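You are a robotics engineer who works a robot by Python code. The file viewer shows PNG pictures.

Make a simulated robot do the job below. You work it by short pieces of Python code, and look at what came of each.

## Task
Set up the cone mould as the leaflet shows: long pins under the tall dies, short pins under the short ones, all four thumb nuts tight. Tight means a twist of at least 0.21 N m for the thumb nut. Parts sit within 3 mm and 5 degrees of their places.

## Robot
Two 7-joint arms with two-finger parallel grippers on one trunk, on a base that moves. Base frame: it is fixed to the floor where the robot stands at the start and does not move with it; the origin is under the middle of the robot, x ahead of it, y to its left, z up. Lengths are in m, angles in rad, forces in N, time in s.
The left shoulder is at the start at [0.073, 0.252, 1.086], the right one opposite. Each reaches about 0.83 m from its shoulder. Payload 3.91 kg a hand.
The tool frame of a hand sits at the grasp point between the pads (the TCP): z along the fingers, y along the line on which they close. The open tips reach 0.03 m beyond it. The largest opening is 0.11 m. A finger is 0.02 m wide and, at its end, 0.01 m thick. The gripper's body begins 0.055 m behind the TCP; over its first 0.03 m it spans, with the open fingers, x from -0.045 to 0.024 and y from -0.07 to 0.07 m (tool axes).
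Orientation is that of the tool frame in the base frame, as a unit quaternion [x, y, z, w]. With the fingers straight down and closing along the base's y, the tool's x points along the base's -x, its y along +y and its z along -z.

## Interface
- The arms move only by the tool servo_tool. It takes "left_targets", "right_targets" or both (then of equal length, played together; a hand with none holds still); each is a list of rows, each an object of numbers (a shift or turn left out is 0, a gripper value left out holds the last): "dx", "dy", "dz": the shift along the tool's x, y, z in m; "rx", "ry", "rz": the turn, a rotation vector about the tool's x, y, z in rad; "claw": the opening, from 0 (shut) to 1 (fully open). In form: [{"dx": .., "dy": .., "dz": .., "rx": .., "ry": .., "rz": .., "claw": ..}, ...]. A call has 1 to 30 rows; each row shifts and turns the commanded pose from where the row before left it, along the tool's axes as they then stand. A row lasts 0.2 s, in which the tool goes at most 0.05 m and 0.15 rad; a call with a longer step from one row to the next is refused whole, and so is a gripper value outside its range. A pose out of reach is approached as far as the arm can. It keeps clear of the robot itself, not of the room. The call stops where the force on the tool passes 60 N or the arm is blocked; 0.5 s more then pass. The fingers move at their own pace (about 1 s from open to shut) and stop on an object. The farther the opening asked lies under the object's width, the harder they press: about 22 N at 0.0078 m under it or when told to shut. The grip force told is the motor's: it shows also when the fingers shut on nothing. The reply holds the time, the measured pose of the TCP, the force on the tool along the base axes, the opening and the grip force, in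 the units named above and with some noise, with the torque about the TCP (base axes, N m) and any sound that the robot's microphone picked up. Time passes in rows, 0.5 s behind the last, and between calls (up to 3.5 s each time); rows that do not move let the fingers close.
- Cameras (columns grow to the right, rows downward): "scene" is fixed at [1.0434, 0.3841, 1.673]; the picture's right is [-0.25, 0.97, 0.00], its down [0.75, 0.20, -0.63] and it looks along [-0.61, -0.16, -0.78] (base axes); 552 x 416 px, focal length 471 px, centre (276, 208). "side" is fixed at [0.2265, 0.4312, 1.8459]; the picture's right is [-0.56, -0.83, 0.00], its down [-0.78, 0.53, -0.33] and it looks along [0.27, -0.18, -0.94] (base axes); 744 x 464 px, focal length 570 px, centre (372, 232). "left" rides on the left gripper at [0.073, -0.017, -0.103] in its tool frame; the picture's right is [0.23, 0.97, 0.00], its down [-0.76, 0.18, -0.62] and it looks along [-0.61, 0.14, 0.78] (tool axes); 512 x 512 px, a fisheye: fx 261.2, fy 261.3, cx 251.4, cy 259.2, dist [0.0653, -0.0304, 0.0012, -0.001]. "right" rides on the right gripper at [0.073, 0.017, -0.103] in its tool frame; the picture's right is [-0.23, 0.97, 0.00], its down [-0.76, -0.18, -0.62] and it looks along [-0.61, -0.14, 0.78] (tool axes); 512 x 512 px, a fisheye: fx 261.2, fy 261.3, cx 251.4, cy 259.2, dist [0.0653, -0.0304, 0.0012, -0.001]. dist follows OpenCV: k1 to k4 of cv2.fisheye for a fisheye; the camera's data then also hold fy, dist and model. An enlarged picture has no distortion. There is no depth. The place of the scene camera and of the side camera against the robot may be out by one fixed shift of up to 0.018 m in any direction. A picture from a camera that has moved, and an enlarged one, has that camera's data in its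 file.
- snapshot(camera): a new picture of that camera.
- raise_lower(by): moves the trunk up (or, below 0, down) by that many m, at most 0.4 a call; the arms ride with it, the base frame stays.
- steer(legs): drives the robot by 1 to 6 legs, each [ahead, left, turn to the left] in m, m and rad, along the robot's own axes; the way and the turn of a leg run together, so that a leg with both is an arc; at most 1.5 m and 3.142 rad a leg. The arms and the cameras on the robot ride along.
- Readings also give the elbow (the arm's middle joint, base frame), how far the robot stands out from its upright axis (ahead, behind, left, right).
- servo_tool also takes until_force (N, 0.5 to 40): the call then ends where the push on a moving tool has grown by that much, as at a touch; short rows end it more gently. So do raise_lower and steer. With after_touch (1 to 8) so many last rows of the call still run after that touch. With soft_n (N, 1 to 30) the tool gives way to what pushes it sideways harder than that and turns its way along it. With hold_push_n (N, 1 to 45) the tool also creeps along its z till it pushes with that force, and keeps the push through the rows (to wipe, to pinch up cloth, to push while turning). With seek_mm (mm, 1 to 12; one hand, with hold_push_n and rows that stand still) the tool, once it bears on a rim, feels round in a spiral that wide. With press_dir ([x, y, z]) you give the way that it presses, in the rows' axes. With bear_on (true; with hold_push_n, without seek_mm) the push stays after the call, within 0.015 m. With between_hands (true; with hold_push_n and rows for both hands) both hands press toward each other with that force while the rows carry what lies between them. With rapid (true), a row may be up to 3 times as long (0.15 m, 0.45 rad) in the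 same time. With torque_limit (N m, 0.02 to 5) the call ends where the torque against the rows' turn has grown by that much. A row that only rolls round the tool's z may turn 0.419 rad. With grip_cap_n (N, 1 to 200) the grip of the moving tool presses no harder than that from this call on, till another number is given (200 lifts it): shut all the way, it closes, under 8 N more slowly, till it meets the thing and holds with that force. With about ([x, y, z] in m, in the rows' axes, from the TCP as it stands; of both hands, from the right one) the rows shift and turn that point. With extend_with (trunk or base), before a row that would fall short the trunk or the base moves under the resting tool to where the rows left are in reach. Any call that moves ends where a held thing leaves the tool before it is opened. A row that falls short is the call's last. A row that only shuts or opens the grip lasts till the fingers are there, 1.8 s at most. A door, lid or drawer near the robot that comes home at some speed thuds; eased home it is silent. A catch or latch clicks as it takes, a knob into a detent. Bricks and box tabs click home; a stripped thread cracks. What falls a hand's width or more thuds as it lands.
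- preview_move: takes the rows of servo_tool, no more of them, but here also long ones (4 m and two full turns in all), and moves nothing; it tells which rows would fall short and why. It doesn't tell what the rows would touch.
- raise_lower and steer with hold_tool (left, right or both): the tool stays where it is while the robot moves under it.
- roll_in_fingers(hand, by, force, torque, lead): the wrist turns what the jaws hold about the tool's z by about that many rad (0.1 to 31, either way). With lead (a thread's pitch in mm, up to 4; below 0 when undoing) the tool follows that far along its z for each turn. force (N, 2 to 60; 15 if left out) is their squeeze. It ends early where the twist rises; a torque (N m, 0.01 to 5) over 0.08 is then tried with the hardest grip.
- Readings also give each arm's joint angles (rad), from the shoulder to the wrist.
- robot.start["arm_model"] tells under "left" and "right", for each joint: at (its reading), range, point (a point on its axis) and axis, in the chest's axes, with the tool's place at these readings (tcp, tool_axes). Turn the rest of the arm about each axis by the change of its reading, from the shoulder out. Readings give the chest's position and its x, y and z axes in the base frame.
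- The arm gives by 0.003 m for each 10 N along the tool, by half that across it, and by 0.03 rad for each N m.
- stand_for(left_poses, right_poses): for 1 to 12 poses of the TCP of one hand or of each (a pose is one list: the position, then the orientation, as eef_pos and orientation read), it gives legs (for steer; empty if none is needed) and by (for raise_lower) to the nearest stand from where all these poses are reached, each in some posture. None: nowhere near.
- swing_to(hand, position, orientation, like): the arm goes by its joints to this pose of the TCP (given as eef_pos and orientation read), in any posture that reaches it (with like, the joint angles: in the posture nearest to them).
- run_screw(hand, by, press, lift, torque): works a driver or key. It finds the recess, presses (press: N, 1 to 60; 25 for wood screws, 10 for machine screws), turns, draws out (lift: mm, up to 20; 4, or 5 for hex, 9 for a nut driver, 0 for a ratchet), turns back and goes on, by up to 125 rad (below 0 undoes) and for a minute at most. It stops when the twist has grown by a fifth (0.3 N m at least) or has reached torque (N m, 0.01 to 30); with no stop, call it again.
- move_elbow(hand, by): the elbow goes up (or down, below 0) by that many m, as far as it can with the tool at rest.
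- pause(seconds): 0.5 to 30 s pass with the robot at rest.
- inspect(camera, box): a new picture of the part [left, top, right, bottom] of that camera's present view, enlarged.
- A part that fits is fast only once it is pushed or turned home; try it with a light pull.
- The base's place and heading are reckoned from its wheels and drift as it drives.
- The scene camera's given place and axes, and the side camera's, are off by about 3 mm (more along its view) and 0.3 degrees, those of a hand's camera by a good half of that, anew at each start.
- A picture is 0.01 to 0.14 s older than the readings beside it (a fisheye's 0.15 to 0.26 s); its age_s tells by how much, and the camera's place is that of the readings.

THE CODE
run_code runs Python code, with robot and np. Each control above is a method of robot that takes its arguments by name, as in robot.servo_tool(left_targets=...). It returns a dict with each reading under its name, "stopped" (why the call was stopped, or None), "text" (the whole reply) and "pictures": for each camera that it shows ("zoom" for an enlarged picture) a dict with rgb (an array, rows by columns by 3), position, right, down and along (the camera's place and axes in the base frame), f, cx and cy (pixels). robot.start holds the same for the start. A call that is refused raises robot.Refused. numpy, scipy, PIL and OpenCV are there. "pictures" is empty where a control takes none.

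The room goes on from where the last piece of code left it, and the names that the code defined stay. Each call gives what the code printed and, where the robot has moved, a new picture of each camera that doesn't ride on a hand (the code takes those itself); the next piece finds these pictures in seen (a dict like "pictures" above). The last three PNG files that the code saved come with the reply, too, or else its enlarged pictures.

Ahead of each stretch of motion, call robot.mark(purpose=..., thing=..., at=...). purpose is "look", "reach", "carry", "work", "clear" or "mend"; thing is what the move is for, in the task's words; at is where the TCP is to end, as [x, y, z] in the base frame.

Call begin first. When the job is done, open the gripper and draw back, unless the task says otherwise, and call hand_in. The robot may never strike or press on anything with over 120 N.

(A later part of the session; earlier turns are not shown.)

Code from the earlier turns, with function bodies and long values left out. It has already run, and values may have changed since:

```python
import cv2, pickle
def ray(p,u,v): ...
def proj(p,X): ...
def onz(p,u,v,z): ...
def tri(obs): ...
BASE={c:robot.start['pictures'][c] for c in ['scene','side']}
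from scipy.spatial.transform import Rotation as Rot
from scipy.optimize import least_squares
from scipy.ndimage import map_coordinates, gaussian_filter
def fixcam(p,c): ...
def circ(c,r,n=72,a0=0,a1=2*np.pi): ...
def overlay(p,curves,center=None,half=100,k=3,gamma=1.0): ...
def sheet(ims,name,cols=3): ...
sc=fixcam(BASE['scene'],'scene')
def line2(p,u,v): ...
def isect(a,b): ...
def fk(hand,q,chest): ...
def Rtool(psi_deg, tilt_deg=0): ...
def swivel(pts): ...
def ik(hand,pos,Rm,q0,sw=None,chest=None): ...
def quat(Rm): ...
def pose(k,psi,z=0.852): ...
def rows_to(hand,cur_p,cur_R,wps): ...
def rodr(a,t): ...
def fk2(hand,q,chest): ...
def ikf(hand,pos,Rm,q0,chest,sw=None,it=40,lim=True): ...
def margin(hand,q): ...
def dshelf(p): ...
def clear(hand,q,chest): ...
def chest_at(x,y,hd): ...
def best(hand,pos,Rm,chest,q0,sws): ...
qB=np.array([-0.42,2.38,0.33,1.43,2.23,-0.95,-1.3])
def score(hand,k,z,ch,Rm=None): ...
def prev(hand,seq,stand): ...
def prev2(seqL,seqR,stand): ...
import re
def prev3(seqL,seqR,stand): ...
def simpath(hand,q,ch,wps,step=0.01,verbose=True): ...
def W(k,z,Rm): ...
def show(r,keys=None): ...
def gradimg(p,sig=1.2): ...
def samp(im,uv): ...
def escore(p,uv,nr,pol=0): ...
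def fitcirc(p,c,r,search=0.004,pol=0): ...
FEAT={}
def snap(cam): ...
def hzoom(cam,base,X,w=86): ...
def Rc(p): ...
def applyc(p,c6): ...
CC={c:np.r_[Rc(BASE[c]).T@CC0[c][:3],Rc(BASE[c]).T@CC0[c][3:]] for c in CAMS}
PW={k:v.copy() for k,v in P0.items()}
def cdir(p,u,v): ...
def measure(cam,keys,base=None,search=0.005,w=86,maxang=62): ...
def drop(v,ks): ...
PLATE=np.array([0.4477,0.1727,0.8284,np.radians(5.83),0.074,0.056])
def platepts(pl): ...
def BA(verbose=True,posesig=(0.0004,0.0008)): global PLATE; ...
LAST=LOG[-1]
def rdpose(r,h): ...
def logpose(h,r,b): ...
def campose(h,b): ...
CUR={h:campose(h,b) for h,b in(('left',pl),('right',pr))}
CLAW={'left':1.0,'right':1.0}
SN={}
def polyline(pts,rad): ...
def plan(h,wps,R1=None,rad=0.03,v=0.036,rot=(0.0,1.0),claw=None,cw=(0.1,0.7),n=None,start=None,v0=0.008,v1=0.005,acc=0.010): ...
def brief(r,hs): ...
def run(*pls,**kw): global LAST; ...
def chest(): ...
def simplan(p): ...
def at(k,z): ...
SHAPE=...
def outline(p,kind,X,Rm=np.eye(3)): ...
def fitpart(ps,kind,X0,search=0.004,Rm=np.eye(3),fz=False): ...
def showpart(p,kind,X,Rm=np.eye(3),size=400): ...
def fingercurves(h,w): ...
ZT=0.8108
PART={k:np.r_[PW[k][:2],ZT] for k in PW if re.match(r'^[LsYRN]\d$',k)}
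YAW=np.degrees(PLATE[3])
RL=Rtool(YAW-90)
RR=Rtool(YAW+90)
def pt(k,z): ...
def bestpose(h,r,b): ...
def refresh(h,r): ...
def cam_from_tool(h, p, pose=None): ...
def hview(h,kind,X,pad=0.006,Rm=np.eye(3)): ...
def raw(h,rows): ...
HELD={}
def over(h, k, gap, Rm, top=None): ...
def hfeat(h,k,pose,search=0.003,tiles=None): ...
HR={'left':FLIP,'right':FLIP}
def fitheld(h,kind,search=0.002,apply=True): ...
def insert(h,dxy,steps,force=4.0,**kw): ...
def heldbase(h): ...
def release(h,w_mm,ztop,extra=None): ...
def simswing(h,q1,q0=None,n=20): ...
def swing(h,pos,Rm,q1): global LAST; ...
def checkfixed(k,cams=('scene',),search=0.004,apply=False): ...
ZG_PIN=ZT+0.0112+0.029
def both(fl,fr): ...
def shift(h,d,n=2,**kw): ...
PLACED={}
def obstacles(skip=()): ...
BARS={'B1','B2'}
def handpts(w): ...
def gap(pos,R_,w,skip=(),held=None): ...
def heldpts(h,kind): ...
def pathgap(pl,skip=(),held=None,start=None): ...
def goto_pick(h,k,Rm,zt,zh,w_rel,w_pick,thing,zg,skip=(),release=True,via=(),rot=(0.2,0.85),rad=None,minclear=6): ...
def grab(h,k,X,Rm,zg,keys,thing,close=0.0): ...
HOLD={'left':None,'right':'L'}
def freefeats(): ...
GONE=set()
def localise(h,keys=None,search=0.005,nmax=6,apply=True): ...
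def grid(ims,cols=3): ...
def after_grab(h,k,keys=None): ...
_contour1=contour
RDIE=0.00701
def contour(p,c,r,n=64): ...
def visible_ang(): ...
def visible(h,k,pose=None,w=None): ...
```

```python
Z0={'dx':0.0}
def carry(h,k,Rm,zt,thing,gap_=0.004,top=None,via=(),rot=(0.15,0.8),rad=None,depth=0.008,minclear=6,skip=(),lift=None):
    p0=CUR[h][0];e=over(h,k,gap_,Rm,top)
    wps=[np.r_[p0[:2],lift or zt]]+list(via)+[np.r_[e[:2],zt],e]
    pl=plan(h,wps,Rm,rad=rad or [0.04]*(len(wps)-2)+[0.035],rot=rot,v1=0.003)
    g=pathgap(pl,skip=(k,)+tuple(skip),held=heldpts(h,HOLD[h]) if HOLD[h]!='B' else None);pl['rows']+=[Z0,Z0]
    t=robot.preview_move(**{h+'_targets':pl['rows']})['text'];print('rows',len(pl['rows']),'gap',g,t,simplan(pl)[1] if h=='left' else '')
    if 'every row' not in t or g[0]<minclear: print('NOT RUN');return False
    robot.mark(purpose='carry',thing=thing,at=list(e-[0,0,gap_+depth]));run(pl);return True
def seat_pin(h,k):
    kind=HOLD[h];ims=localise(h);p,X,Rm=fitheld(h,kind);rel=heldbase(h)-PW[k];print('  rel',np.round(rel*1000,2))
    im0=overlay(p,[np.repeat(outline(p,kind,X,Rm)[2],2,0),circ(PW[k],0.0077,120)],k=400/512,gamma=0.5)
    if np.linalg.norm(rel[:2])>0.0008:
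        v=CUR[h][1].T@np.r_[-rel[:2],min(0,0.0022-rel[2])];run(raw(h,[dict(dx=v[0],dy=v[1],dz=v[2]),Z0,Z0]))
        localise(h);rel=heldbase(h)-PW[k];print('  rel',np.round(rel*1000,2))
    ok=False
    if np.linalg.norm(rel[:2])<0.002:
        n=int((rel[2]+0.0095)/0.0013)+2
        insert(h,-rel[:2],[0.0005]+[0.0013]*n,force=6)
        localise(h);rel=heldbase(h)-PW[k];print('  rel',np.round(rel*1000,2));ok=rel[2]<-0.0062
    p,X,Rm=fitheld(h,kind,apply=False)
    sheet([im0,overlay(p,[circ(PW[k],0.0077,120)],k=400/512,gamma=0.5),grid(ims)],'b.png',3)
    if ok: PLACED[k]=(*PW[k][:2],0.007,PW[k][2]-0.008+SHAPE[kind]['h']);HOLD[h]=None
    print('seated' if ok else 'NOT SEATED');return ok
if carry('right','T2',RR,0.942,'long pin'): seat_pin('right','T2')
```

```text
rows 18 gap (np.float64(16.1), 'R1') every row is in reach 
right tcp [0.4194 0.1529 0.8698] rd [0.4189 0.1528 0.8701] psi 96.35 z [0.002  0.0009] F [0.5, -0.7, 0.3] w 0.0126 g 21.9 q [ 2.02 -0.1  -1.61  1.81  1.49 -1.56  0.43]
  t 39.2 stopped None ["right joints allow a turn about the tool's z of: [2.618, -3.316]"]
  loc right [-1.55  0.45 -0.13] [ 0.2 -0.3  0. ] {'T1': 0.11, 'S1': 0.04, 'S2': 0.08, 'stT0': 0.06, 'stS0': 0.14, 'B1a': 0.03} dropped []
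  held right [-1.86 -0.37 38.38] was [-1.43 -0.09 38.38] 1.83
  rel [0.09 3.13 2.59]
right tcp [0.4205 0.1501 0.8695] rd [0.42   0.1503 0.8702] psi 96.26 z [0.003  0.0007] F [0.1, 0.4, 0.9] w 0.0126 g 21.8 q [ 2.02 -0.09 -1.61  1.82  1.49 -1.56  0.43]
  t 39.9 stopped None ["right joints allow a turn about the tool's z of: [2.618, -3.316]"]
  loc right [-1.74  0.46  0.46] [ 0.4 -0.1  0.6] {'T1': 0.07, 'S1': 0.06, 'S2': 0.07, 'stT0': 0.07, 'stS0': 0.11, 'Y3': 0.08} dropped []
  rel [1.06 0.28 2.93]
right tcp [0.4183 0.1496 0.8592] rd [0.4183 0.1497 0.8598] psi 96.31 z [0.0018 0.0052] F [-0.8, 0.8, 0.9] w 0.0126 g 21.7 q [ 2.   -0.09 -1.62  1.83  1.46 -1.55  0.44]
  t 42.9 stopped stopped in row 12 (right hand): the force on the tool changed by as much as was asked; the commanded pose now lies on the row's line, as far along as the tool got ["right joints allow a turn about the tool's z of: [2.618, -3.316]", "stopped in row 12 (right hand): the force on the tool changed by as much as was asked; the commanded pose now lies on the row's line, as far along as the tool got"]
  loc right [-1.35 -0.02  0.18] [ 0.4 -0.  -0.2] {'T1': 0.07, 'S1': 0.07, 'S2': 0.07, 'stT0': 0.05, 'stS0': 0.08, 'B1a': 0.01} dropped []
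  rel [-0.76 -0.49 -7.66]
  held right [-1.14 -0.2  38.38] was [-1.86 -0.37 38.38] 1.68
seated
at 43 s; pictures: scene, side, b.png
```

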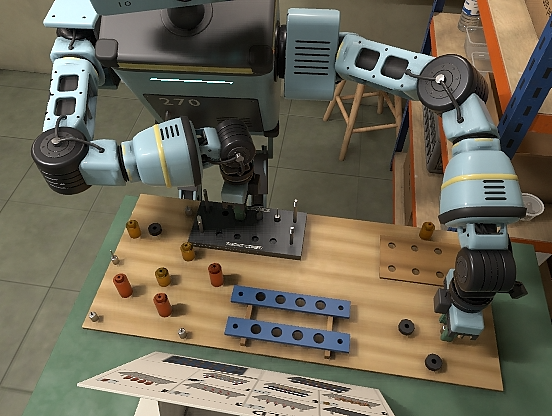

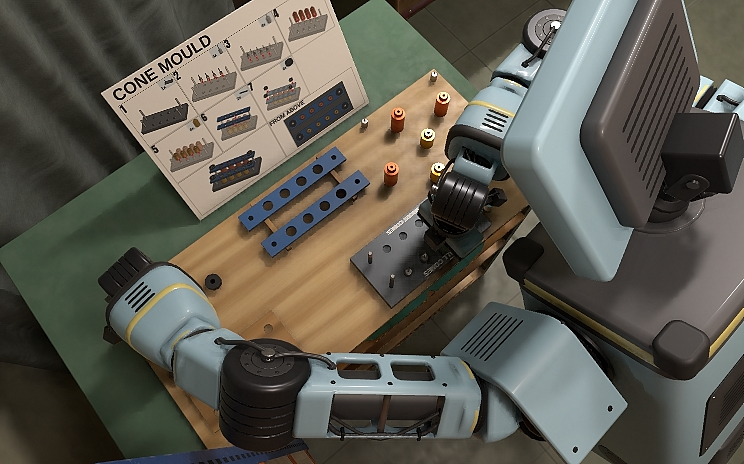

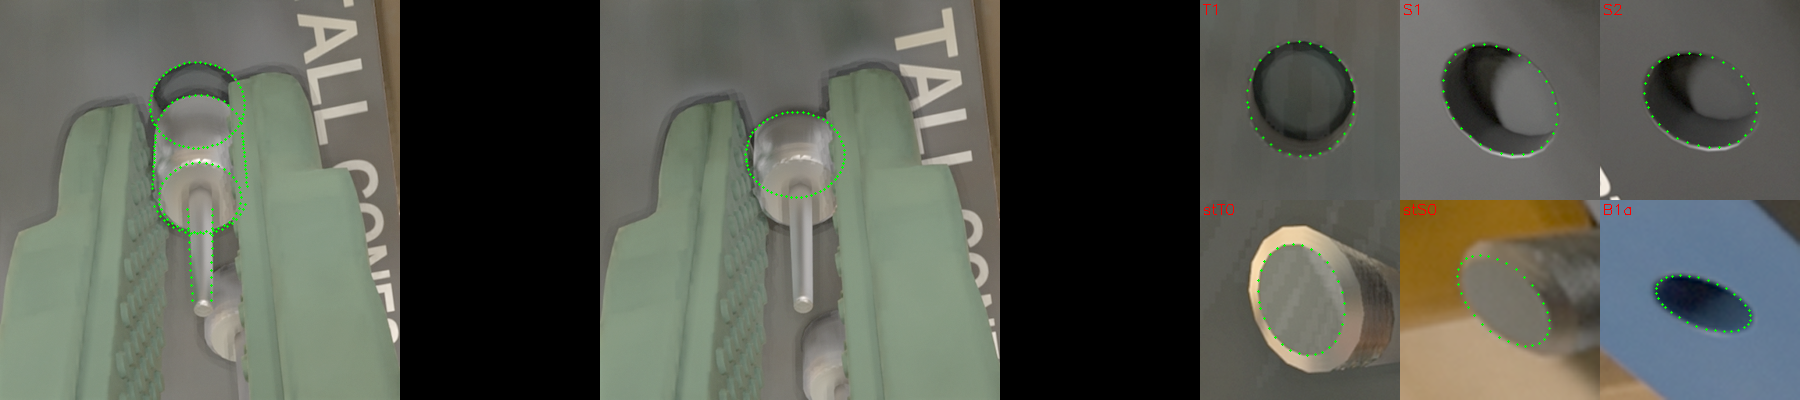

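```python
def goto_pick(h,k,Rm,zt,zh,w_rel,w_pick,thing,zg,skip=(),release=True,via=(),rot=(0.2,0.85),rad=None,minclear=6,lift=None):
    p0=CUR[h][0];c0=CLAW[h]
    if release: CLAW[h]=w_rel/110
    wps=[np.r_[p0[:2],lift or zt]]+list(via)+[pt(k,zt),pt(k,zh)]
    pl=plan(h,wps,Rm,rad=rad or [0.025]+[0.04]*(len(wps)-2),rot=rot,claw=w_pick/110 if abs(w_pick/110-CLAW[h])>0.028 else None,cw=(0.3,0.7))
    g=pathgap(pl,skip);CLAW[h]=c0
    if release: pl['rows']=[{'claw':w_rel/110}]+pl['rows']
    pl['rows']+=[Z0]
    t=robot.preview_move(**{h+'_targets':pl['rows']})['text'];print('rows',len(pl['rows']),'gap',g,t,simplan(pl)[1] if h=='left' else '')
    if 'every row' not in t or g[0]<minclear: print('NOT RUN');return None
    robot.mark(purpose='reach',thing=thing,at=list(pt(k,zg)));run(pl)
    return look_pick(h,k)
def look_pick(h,k):
    ims=localise(h,[f for f in freefeats() if f!=k])
    p=hview(h,k[0],PART[k],pad=0.01);X,q_=fitpart([p],k[0],PART[k],search=0.005);print('  seen',k,np.round((X-PART[k])*1000,2),round(q_,2))
    sheet([showpart(p,k[0],X,size=512),SN[h]['rgb'],grid(ims)],'a.png',3)
    return X,q_
def grab(h,k,X,Rm,zg,thing,close=0.0,**kw):
    p0=CUR[h][0];e=np.r_[X[:2],X[2]+0]+Rm@[0,0,-(zg-X[2])]
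    pl=plan(h,[e+(p0[2]-e[2])*0.7/(-Rm[2,2])*(-Rm[:,2]),e],Rm,rad=0.006,v=0.016,acc=0.005,v1=0.003)
    print('  gap',pathgap(pl,[k]));rows=pl['rows']+[Z0,{'claw':close}]
    robot.mark(purpose='reach',thing=thing,at=list(e));run(raw(h,rows),**kw)
    return after_grab(h,k)
res_=goto_pick('right','L1',RR,0.94,0.898,26,26,'long pin',ZG_PIN,skip=['T2'])
```

```text
rows 17 gap (np.float64(13.6), 'L1') every row is in reach 
right tcp [ 0.602  -0.0782  0.8982] rd [ 0.6021 -0.0783  0.8993] psi 96.31 z [ 0.0041 -0.0031] F [-0.1, 0.6, -1.1] w 0.0265 g 0.0 q [ 2.    0.68 -1.47  2.    1.51 -1.64 -0.18]
  t 46.7 stopped None ["right joints allow a turn about the tool's z of: [3.142, -2.793]"]
  loc right [-2.64  1.92  2.57] [ 0.1  0.1 -0.1] {'Y1': 0.02, 'N1': 0.01} dropped []
  seen L1 [-0.43 -0.34  0.  ] 2.37
at 47 s; pictures: scene, side, a.png
```

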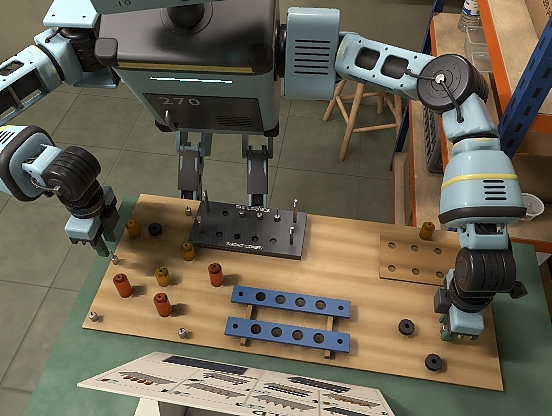

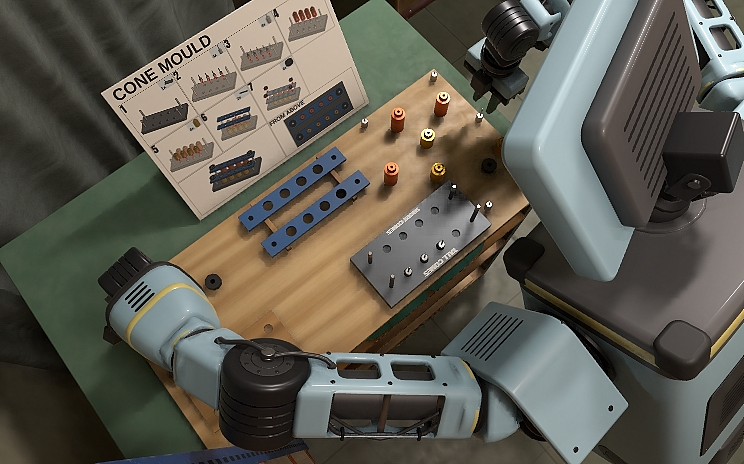

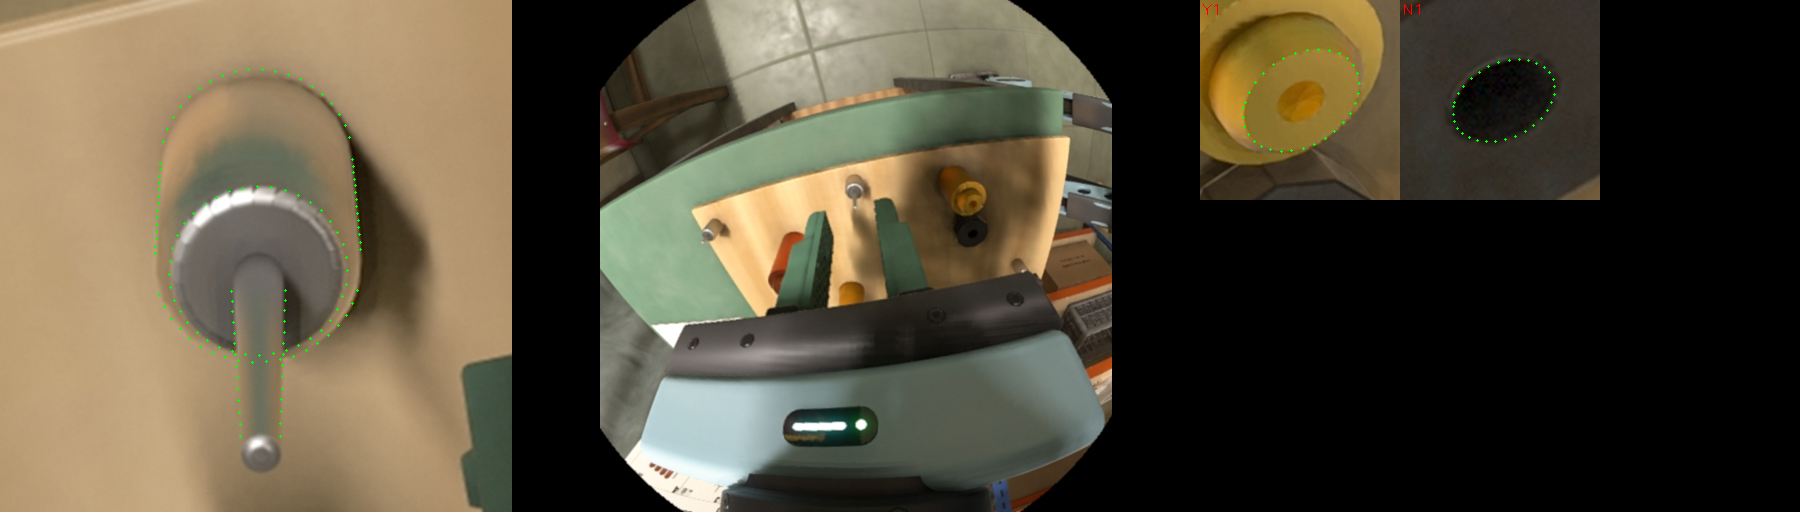

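```python
grab('right','L1',res_[0],RR,ZG_PIN+0.0005,'long pin')
if 0.011<LAST['right_gripper_width']<0.015 and carry('right','T1',RR,0.957,'long pin',gap_=0.0045): seat_pin('right','T1')
```

```text
gap (np.float64(37.0), 'R1')
right tcp [ 0.6013 -0.0791  0.8493] rd [ 0.601  -0.0796  0.8493] psi 96.25 z [-0.0044 -0.0036] F [-0.1, 0.5, -0.4] w 0.0125 g 22.0 q [ 1.93  0.68 -1.5   1.98  1.43 -1.59 -0.19]
  t 48.8 stopped None ["right joints allow a turn about the tool's z of: [3.142, -2.793]"]
  loc: too few ['Y1']
  held right [-1.34 -0.38 38.51] was [-0.   -0.   38.52] 2.0
rows 19 gap (np.float64(18.8), 'stT0') every row is in reach 
right tcp [0.4212 0.113  0.8709] rd [0.4215 0.1127 0.8707] psi 96.75 z [0.0015 0.0015] F [0.4, -0.1, -0.3] w 0.0125 g 22.0 q [ 2.03  0.   -1.59  1.96  1.49 -1.58  0.46]
  t 52.7 stopped None ["right joints allow a turn about the tool's z of: [2.618, -3.316]"]
  loc right [-1.24  0.51  0.71] [ 1.1 -0.6  0.1] {'stT0': 0.08, 'S1': 0.07, 'stS0': 0.18, 'S2': 0.12, 'Y3': 0.07, 'R3': 0.01} dropped []
  held right [-2.17 -0.38 38.51] was [-1.34 -0.38 38.51] 1.69
  rel [-2.28  3.41  4.46]
right tcp [0.4241 0.1085 0.8675] rd [0.4246 0.1085 0.8674] psi 96.69 z [0.0023 0.0015] F [0.1, 0.8, 0.3] w 0.0125 g 21.9 q [ 2.03  0.02 -1.59  1.98  1.48 -1.58  0.46]
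  t 53.4 stopped None ["right joints allow a turn about the tool's z of: [2.618, -3.316]"]
  loc right [-1.58  0.81  1.88] [ 1.4 -1.2  0.8] {'stT0': 0.08, 'S1': 0.11, 'stS0': 0.16, 'Y3': 0.06, 'R3': 0.03, 'B2a': 0.09} dropped []
  rel [ 0.35 -0.82  2.24]
right tcp [0.4233 0.1094 0.8586] rd [0.4239 0.1098 0.8587] psi 96.75 z [0.0032 0.002 ] F [-0.3, 1.1, 0.8] w 0.0125 g 22.5 q [ 2.01  0.02 -1.61  1.97  1.46 -1.57  0.46]
  t 56.2 stopped stopped in row 12 (right hand): the force on the tool changed by as much as was asked; the commanded pose now lies on the row's line, as far along as the tool got ["right joints allow a turn about the tool's z of: [2.618, -3.316]", "stopped in row 12 (right hand): the force on the tool changed by as much as was asked; the commanded pose now lies on the row's line, as far along as the tool got"]
  loc right [-1.37  0.42  0.67] [ 0.6 -0.6  0.1] {'S1': 0.07, 'stT0': 0.04, 'stS0': 0.11, 'Y3': 0.05, 'R3': 0.03, 'B2a': 0.02} dropped []
  rel [-0.21 -0.25 -7.89]
  held right [-2.12 -0.26 38.51] was [-2.17 -0.38 38.51] 1.6
seated
at 56 s; pictures: scene, side, a.png, b.png
```

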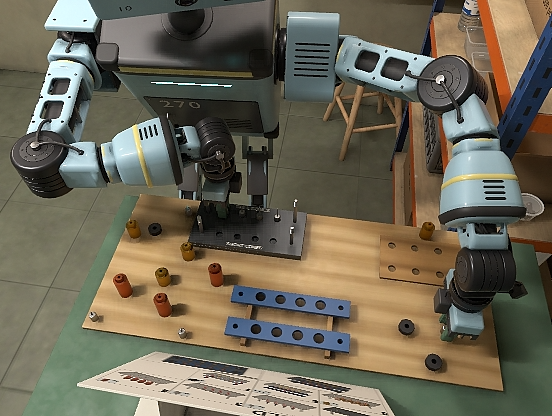

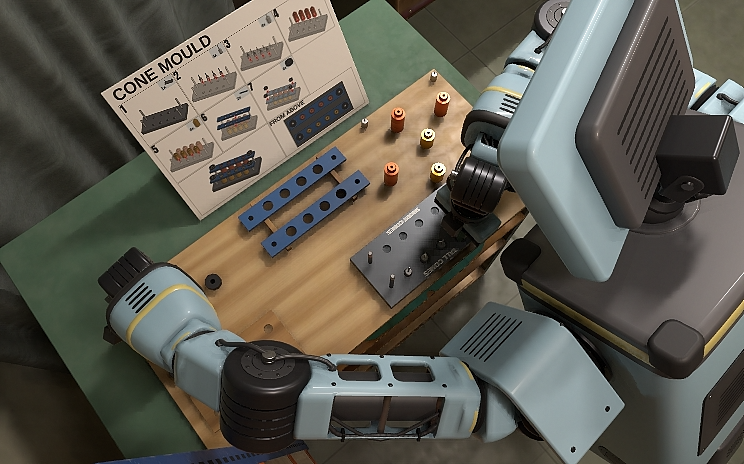

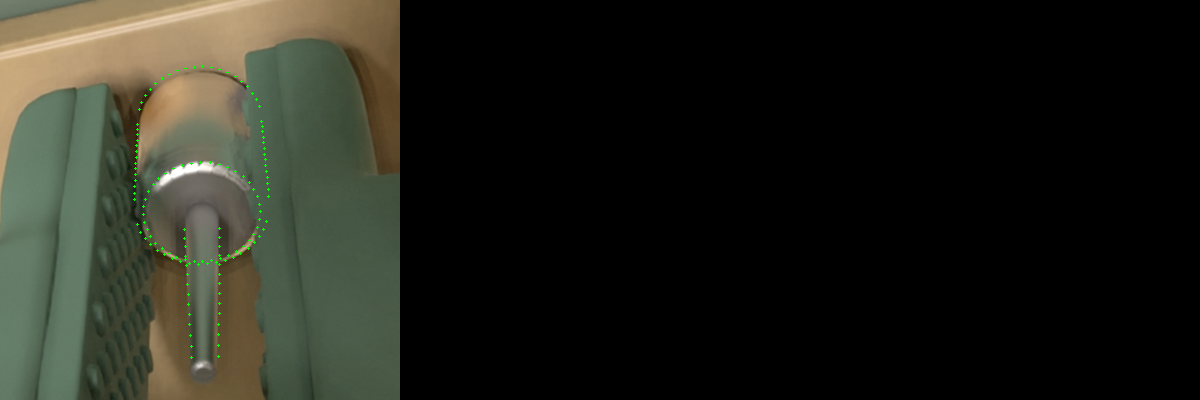

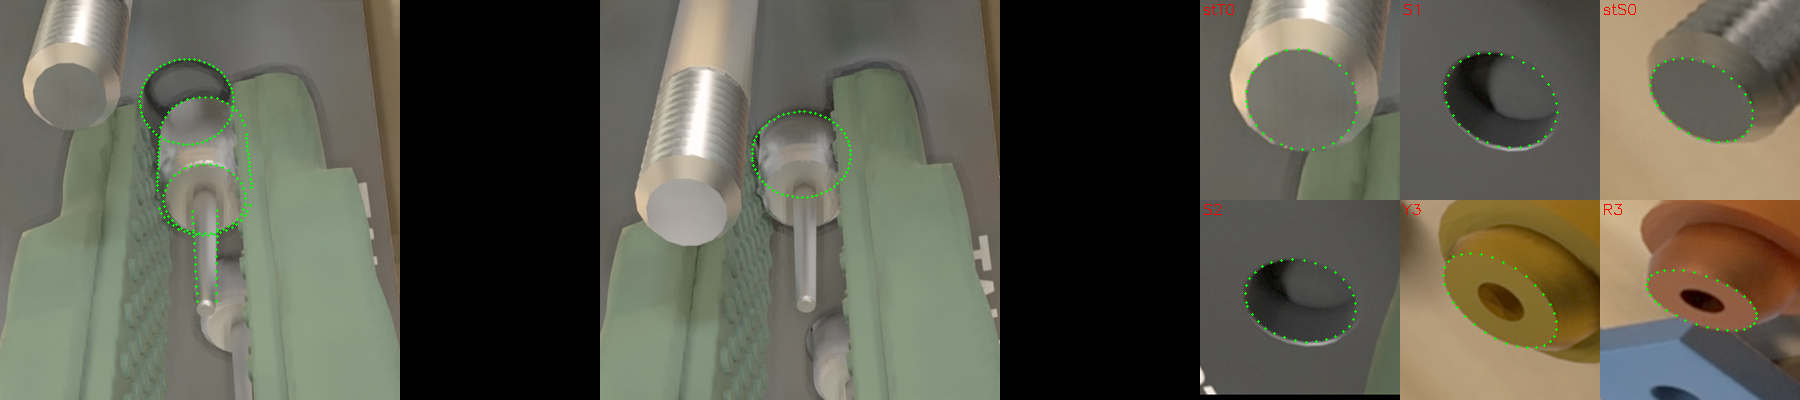

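```python
scn=applyc(BASE['scene'],CC['scene']);sdn=applyc(BASE['side'],CC['side'])
A_,_=tri([(scn,156,352),(sdn,369,102)]);B_=onz(sdn,201,221,A_[2]);u=(B_-A_)/np.linalg.norm(B_-A_)
o,d=ray(scn,77,385);T1_=o+d*((A_-o)@u)/(d@u);o,d=ray(sdn,100,93);T2_=o+d*((B_-o)@u)/(d@u)
print(A_,B_,T1_,T2_)
nL=np.cross(u,T2_-B_);nL/=np.linalg.norm(nL);nL*=-np.sign(nL[0]);print('normal',nL)
for k in('s2','s1'):
    P=pt(k,ZG_PIN)+np.r_[handpts(0.026),[[0,.07,-.055],[0,-.07,-.055]]]@RR.T;print(k,'leaflet gap',((P-A_)@nL).min())
    print(gap(pt(k,ZG_PIN),RR,0.026,skip=[k]))
print(gap(pt('s3',ZG_PIN),RR,0.026,skip=['s3']),PART['s3'])
```

```text
[0.7605 0.0873 0.8085] [0.7178 0.5033 0.8085] [0.9112 0.1027 1.0701] [0.8623 0.5181 1.0774]
normal [-0.8752 -0.0898  0.4754]
s2 leaflet gap 0.019236819013852758
(np.float64(30.3), 'R2')
s1 leaflet gap 0.024356584954100063
(np.float64(34.7), 'R1')
(np.float64(3.3), 'stT0') [0.4351 0.0255 0.8108]
at 56 s; pictures: none, as the robot has not moved
```

```python
o,d=ray(sc,340+(245-276)/4.16,105+(255-208)/4.16);x=0.3885+0.045;print('box bottom',o+d*(x-o[0])/d[0],'tcp z 1.1045')
o,d=ray(sc,340+(340-276)/4.16,105+(243-208)/4.16);x=0.3885+0.024;print('rail bottom',o+d*(x-o[0])/d[0])
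for uv in[(208,245),(283,252)]:
    o,d=ray(sc,340+(uv[0]-276)/4.16,105+(uv[1]-208)/4.16);print(o+d*(0.3885+0.045-o[0])/d[0])
cpl,spl=np.cos(PLATE[3]),np.sin(PLATE[3])
def inplate(P): d=np.atleast_2d(P)[:,:2]-PLATE[:2];return np.c_[cpl*d[:,0]+spl*d[:,1],-spl*d[:,0]+cpl*d[:,1]]
print('corner',inplate(PW['cornerA']),'s3',inplate(PART['s3']),'Y3',inplate(PART['Y3']))
def gap(pos,R_,w,skip=(),held=None):
    P=handpts(w);nh=len(P)
    if held is not None: P=np.r_[P,held]
    P=pos+P@R_.T;ob=obstacles(skip);O=np.array(list(ob.values()))
    dr=np.maximum(np.hypot(P[:,None,0]-O[:,0],P[:,None,1]-O[:,1])-O[:,2],0);dz=np.maximum(P[:,None,2]-O[:,3],0);d=np.hypot(dr,dz).min(0);nm=list(ob)
    if not any(re.match(r'^[TS]\d$',s) for s in skip):
        q=np.maximum(np.abs(inplate(P))-[0.061,0.131],0);d=np.r_[d,np.hypot(np.hypot(*q.T),np.maximum(P[:,2]-PLATE[2],0)).min()];nm.append('plate')
    d=np.r_[d,((P-A_)@nL)[(P[:,1]>0.06)&(P[:,1]<0.54)].min(initial=1)];nm.append('leaflet')
    return round(float(1000*d.min()),1),nm[d.argmin()]
for ps,tl in[(0,0),(15,0),(-15,0),(0,-8),(0,-12),(180,0)]: 
    Rm=Rtool(YAW+90+ps,tl);print(ps,tl,gap(PART['s3']-Rm[:,2]*0.0405,Rm,0.026,skip=['s3']))
```

```text
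box bottom [0.4335 0.3275 1.166 ] tcp z 1.1045
rail bottom [0.4125 0.3626 1.1626]
[0.4335 0.3124 1.1679]
[0.4335 0.3421 1.1706]
corner [[-0.0597 -0.1249]] s3 [[-0.027  -0.1478]] Y3 [[ 0.0856 -0.117 ]]
0 0 (3.6, 'stT0')
15 0 (1.1, 'plate')
-15 0 (1.1, 'plate')
0 -8 (8.5, 'plate')
0 -12 (9.4, 'plate')
180 0 (6.8, 'plate')
at 56 s; pictures: none, as the robot has not moved
```

```python
def handpts(w):
    P=[]
    for sg in(-1,1):
        for x in(-.01,0,.01):
            for z in np.linspace(.029,-.055,12):
                for y in(0,.005,.0105)+((.0155,) if z<0.012 else ()): P.append((x,sg*(w/2+y),z))
    P+=[(x,y,-.055) for x in np.linspace(-.024,.024,5) for y in np.linspace(-.062,.062,13)]+[(x,y,-.060) for x in(-.045,-.035) for y in(-.016,0,.016)]
    P+=[(x,y,-.085) for x in(.04,.06,.08,.1) for y in(-.04,-.02,0,.02,.04)]
    return np.array(P)
def gap(pos,R_,w,skip=(),held=None):
    P=handpts(w)
    if held is not None: P=np.r_[P,held]
    P=pos+P@R_.T;ob=obstacles(skip);O=np.array(list(ob.values()))
    dr=np.maximum(np.hypot(P[:,None,0]-O[:,0],P[:,None,1]-O[:,1])-O[:,2],0);dz=np.maximum(P[:,None,2]-O[:,3],0);d=np.hypot(dr,dz).min(0);nm=list(ob)
    if not any(re.match(r'^[TS]\d$',s) for s in skip):
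        q=np.maximum(np.abs(inplate(P))-[0.060,0.1255],0);d=np.r_[d,np.hypot(np.hypot(*q.T),np.maximum(P[:,2]-PLATE[2],0)).min()];nm.append('plate')
    d=np.r_[d,((P-A_)@nL)[(P[:,1]>0.06)&(P[:,1]<0.54)].min(initial=1)];nm.append('leaflet')
    return round(float(1000*d.min()),1),nm[d.argmin()]
res_=goto_pick('right','s2',RR,0.935,0.892,26,26,'short pin',ZG_PIN,skip=['T1'])
```

```text
rows 17 gap (16.7, 'stT0') every row is in reach 
right tcp [0.7172 0.1231 0.8921] rd [0.7174 0.1234 0.8917] psi 96.26 z [0.0005 0.0002] F [-0.6, -0.2, 1.0] w 0.0265 g 0.1 q [ 2.07 -0.05 -1.5   0.9   1.5  -1.6  -0.55]
  t 60.1 stopped None ["right joints allow a turn about the tool's z of: [3.491, -2.443]"]
  loc right [-1.45  0.48  2.72] [0.8 1.5 0.5] {'R2': 0.06, 'Y2': 0.11, 'R3': 0.15, 'S3': 0.09, 'S4': 0.08} dropped []
  seen s2 [ 0.21 -0.89  0.  ] 2.53
at 60 s; pictures: scene, side, a.png
```

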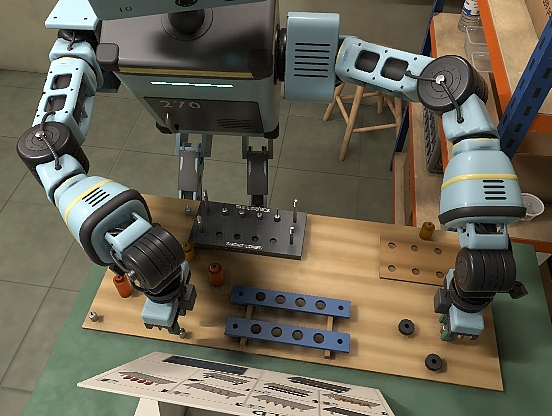

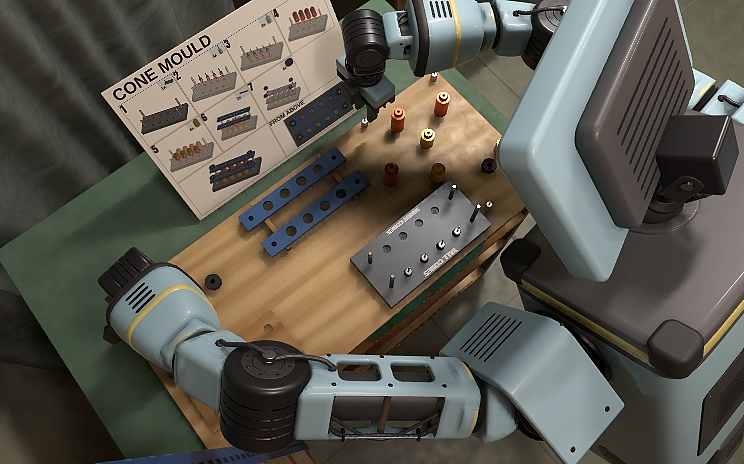

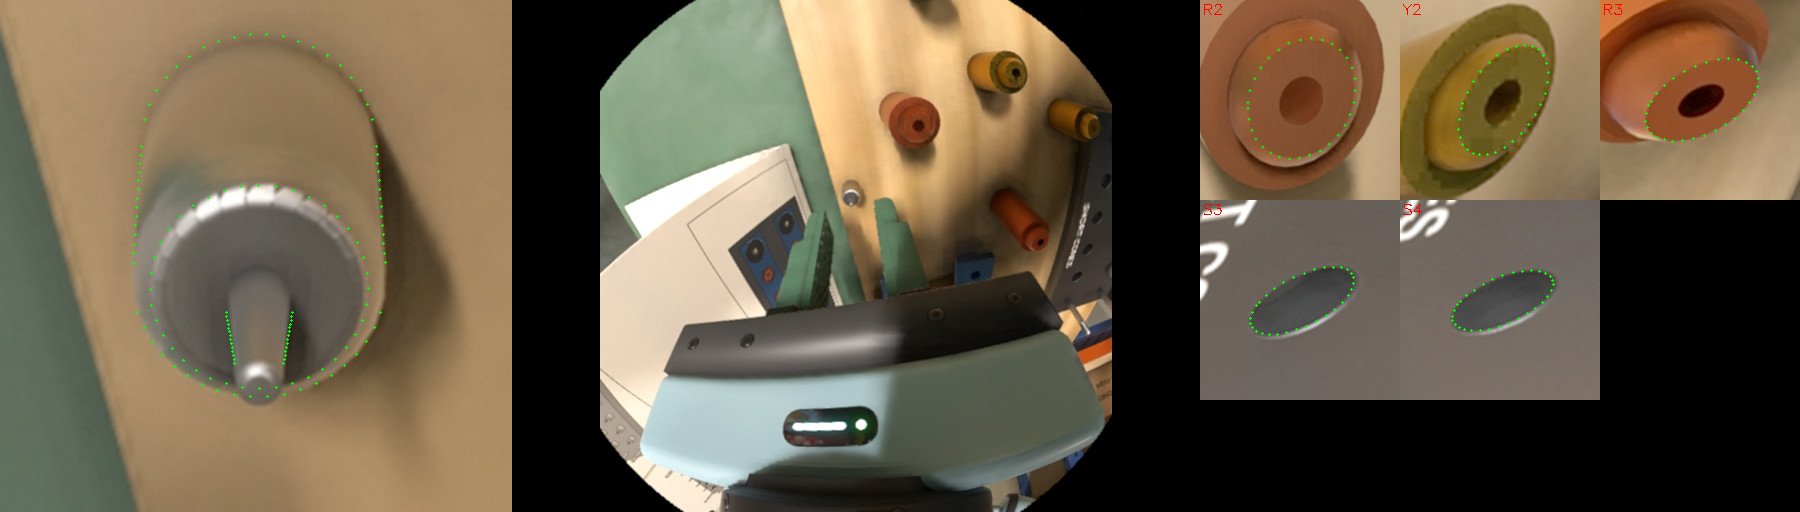

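```python
refresh('left',LAST);X,q_=look_pick('left','s4');d=CUR['left'][1].T@(X-CUR['left'][0]);print('in tool',d*1000)
if q_>1.7 and abs(d[0])<0.004 and abs(d[1])<0.004:
    robot.mark(purpose='reach',thing='short pin',at=list(pt('s4',ZG_PIN)))
    run(raw('left',[{'dx':d[0],'dy':d[1],'dz':min(0,d[2]-0.040)},{'claw':0.0}]))
    after_grab('left','s4')
    refresh('right',LAST);print(CUR['right'][0]);localise('right');print(CUR['right'][0])
```

```text
loc left [-1.24  0.01  0.02] [-0.7  0.4  0.7] {'R4': 0.14, 'N4': 0.01, 'N2': 0.12, 'W24': 0.13, 'W23': 0.03, 'W22': 0.12} dropped []
  seen s4 [-0.8   1.31  0.  ] 2.5
in tool [ 0.1514 -1.5495 39.1925]
left tcp [0.5809 0.6137 0.8516] rd [0.581  0.6137 0.8512] psi -83.46 z [0.0023 0.0005] F [-0.4, 0.1, 0.9] w 0.0122 g 22.2 q [-0.53  2.31  0.4   1.15  2.27 -1.07 -1.72]
  elbow [0.3154, 0.5194, 1.1697] clear [ 42.  27.  56. 199. 186.]
  t 60.7 stopped None ["left joints allow a turn about the tool's z of: [1.396, -4.887]"]
  loc left [-1.84 -1.33 -0.39] [-0.7  0.6  0.4] {'R4': 0.12, 'N4': 0.02, 'N2': 0.1, 'W24': 0.12, 'W23': 0.02, 'W22': 0.12} dropped []
  held left [-0.96 -0.25 40.37] was [-0.    0.   40.37] 1.72
[0.7173 0.1229 0.8925]
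  loc right [-1.53  0.64 -0.05] [0.9 1.2 1.1] {'R2': 0.01, 'Y2': 0.11, 'R3': 0.11, 'S3': 0.09, 'S4': 0.06} dropped []
[0.7158 0.1235 0.8925]
at 61 s; pictures: scene, side, a.png
```

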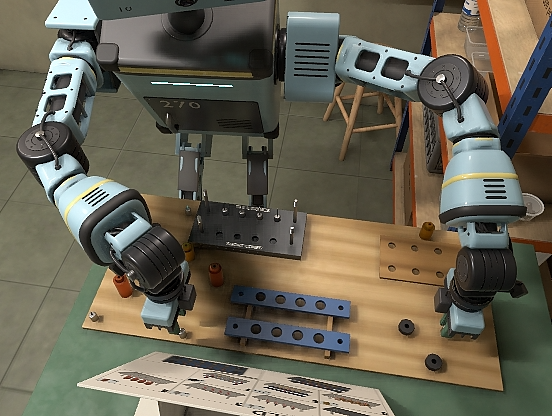

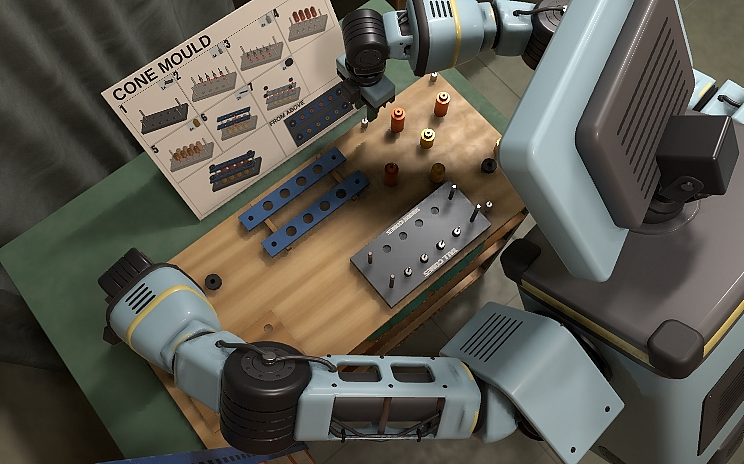

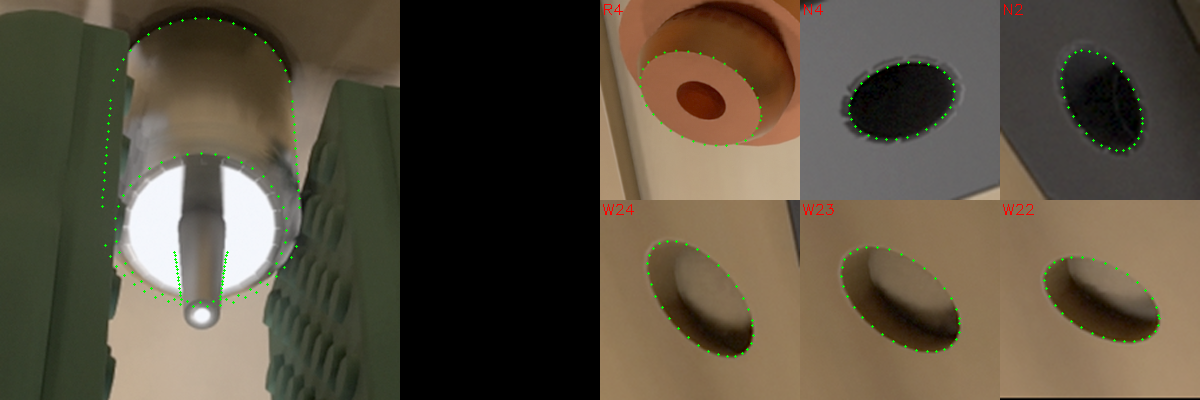

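```python
SET=[Z0]*4
def carry(h,k,Rm,zt,thing,gap_=0.004,top=None,via=(),rot=(0.15,0.8),rad=None,depth=0.008,minclear=6,skip=(),lift=None,shelf=8):
    p0=CUR[h][0];e=over(h,k,gap_,Rm,top)
    wps=[np.r_[p0[:2],lift or zt]]+list(via)+[np.r_[e[:2],zt],e]
    pl=plan(h,wps,Rm,rad=rad or [0.04]*(len(wps)-2)+[0.035],rot=rot,v1=0.003)
    g=pathgap(pl,skip=(k,)+tuple(skip),held=heldpts(h,HOLD[h]) if HOLD[h]!='B' else None);pl['rows']+=SET
    cm=simplan(pl)[1] if h=='left' else np.array([99]);t=robot.preview_move(**{h+'_targets':pl['rows']})['text'];print('rows',len(pl['rows']),'gap',g,t,cm)
    if 'every row' not in t or g[0]<minclear or cm.min()<shelf: print('NOT RUN');return False
    robot.mark(purpose='carry',thing=thing,at=list(e-[0,0,gap_+depth]));run(pl);return True
def seat_pin(h,k):
    kind=HOLD[h];ims=localise(h);p,X,Rm=fitheld(h,kind);rel=heldbase(h)-PW[k];print('  rel',np.round(rel*1000,2))
    im0=overlay(p,[np.repeat(outline(p,kind,X,Rm)[2],2,0),circ(PW[k],0.0077,120)],k=400/512,gamma=0.5)
    if np.linalg.norm(rel[:2])>0.0015:
        v=CUR[h][1].T@np.r_[-rel[:2],min(0,0.0022-rel[2])];run(raw(h,[dict(dx=v[0],dy=v[1],dz=v[2])]+SET))
        localise(h);rel=heldbase(h)-PW[k];print('  rel',np.round(rel*1000,2))
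    ok=False
    if np.linalg.norm(rel[:2])<0.002:
        n=int((rel[2]+0.0095)/0.0013)+2
        insert(h,-rel[:2],[0.0005]+[0.0013]*n,force=6)
        localise(h);rel=heldbase(h)-PW[k];print('  rel',np.round(rel*1000,2));ok=rel[2]<-0.0062
    p,X,Rm=fitheld(h,kind,apply=False)
    sheet([im0,overlay(p,[circ(PW[k],0.0077,120)],k=400/512,gamma=0.5),cv2.resize(grid(ims),(400,267))],'b.png',3)
    if ok: PLACED[k]=(*PW[k][:2],0.007,PW[k][2]-0.008+SHAPE[kind]['h']);HOLD[h]=None
    print('seated' if ok else 'NOT SEATED');return ok
if carry('left','S4',RL,0.94,'short pin',lift=0.885,via=[np.r_[0.53,0.42,0.94]],rad=[0.02,0.06,0.03]): seat_pin('left','S4')
```

```text
rows 22 gap (16.2, 'stS5') every row is in reach [ 40.  25.  51. 193. 177.]
left tcp [0.4707 0.2403 0.872 ] rd [0.4707 0.2402 0.8718] psi -83.43 z [ 0.0013 -0.0001] F [0.4, 0.3, 0.4] w 0.0122 g 21.8 q [-0.55  2.4   0.95  2.28  1.66 -1.13 -0.24]
  elbow [0.3438, 0.4931, 1.1895] clear [ 72.  57. 180. 354. 308.]
  t 65.2 stopped None ["left joints allow a turn about the tool's z of: [2.618, -3.316]"]
  loc left [-1.58  0.37  0.25] [-0.2 -0.5  0.2] {'stS5': 0.08, 'stT5': 0.05, 'B1a': 0.06, 'B2a': 0.06} dropped []
  held left [-1.02 -0.25 40.37] was [-0.96 -0.25 40.37] 1.76
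  rel [0.27 1.34 3.24]
left tcp [0.4697 0.2379 0.8616] rd [0.4698 0.2379 0.8621] psi -83.48 z [0.0031 0.0012] F [1.0, 0.2, 0.5] w 0.0122 g 22.5 q [-0.57  2.42  0.93  2.28  1.63 -1.11 -0.22]
  elbow [0.3525, 0.4922, 1.1856] clear [ 76.  61. 184. 356. 310.]
  t 68.2 stopped stopped in row 12 (left hand): the force on the tool changed by as much as was asked; the commanded pose now lies on the row's line, as far along as the tool got ["left joints allow a turn about the tool's z of: [2.793, -3.142]", "stopped in row 12 (left hand): the force on the tool changed by as much as was asked; the commanded pose now lies on the row's line, as far along as the tool got"]
  loc left [-1.31  0.25 -1.02] [0.1 0.3 0.2] {'stS5': 0.06, 'stT5': 0.06, 'B1a': 0.05, 'B2a': 0.03} dropped []
  rel [-0.36 -1.12 -8.46]
  held left [-0.41 -0.39 40.37] was [-1.02 -0.25 40.37] 1.6
seated
at 68 s; pictures: scene, side, b.png
```

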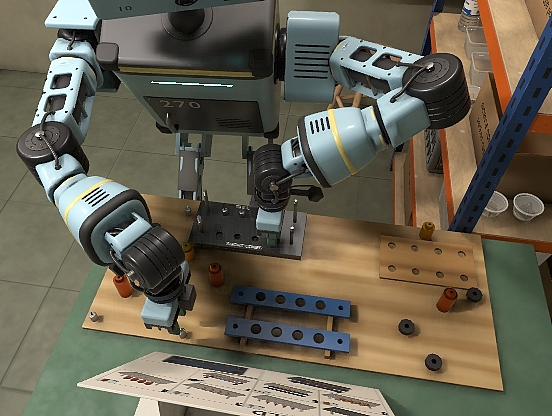

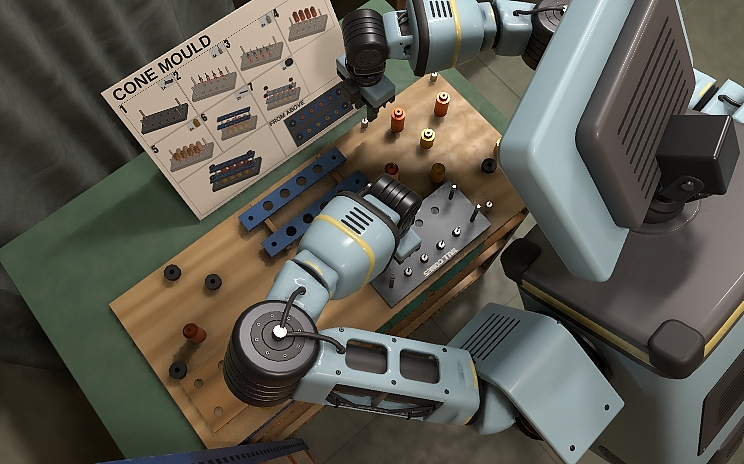

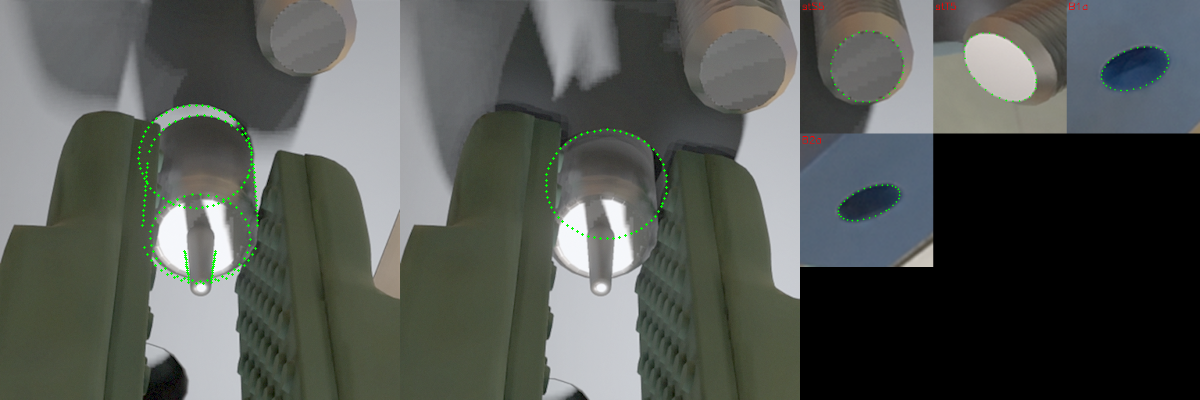

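```python
def release(h,w_mm,ztop,w2=None):
    c0=CLAW[h];CLAW[h]=w_mm/110
    p=plan(h,[np.r_[CUR[h][0][:2],ztop]],v1=0.015,claw=None if w2 is None else w2/110,cw=(0.5,1.0));CLAW[h]=c0
    return run(raw(h,[{'claw':w_mm/110}]+p['rows']))
robot.mark(purpose='clear',thing='short pin',at=list(np.r_[CUR['left'][0][:2],0.935]))
release('left',26,0.935,w2=40)
def swinggap(h,q1,w,q0=None,skip=(),held=None):
    q0=np.array(LAST[h+'_joint angles']) if q0 is None else q0;out=[]
    for s in np.linspace(0,1,41):
        t,R_,_,_=fk2(h,q0+s*(q1-q0),chest());out.append(gap(t,R_,w,skip,held))
    return min(out)
for sw in(40,32,25,18):
    q1,e=ikf('left',pt('R4',0.945),RL,qB,chest(),sw,lim=False);o=simswing('left',q1);q2_,_=ikf('left',pt('R4',0.862),RL,q1,chest())
    print(sw,np.round(q1,2),o[:,2].min(),o[:,4:].min(0),swinggap('left',q1,0.04),'down',np.round(q2_[1],2),clear('left',q2_,chest()))
ims=checkfixed('R4');sheet(ims,'a.png',1)
```

```text
left tcp [0.4695 0.2369 0.9361] rd [0.4696 0.2372 0.9363] psi -83.45 z [-0.0015 -0.0026] F [-0.2, 0.6, 0.4] w 0.0397 g 0.2 q [-0.41  2.39  1.02  2.27  1.86 -1.22 -0.31]
  elbow [0.3238, 0.4893, 1.2234] clear [ 70.  55. 177. 357. 311.]
  t 70.1 stopped None ["left joints allow a turn about the tool's z of: [2.618, -3.316]"]
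40 [-0.08  2.31  0.07  1.41  2.35 -1.11 -1.73] 0.9204436467913947 [ 42.  27.  26. 142. 128.] (15.9, 'stS5') down 2.29 [ 35.  20.  26. 142. 128.]
32 [-0.08  2.4  -0.04  1.41  2.49 -1.05 -1.81] 0.9100827087300548 [ 59.  44.  41. 142. 128.] (10.1, 'stS5') down 2.37 [ 50.  35.  41. 142. 128.]
25 [-0.09  2.48 -0.13  1.41  2.62 -1.   -1.89] 0.9005992606189643 [ 70.  55.  55. 142. 128.] (5.0, 'stS5') down 2.44 [ 64.  49.  55. 142. 128.]
18 [-0.1   2.55 -0.22  1.41  2.76 -0.97 -1.98] 0.8910774541007078 [ 70.  55.  69. 142. 128.] (0.0, 'stS5') down 2.51 [ 80.  65.  70. 142. 128.]
  fixed R4 [ 0.33 -0.1   0.  ] 2.11
at 70 s; pictures: scene, side, a.png
```

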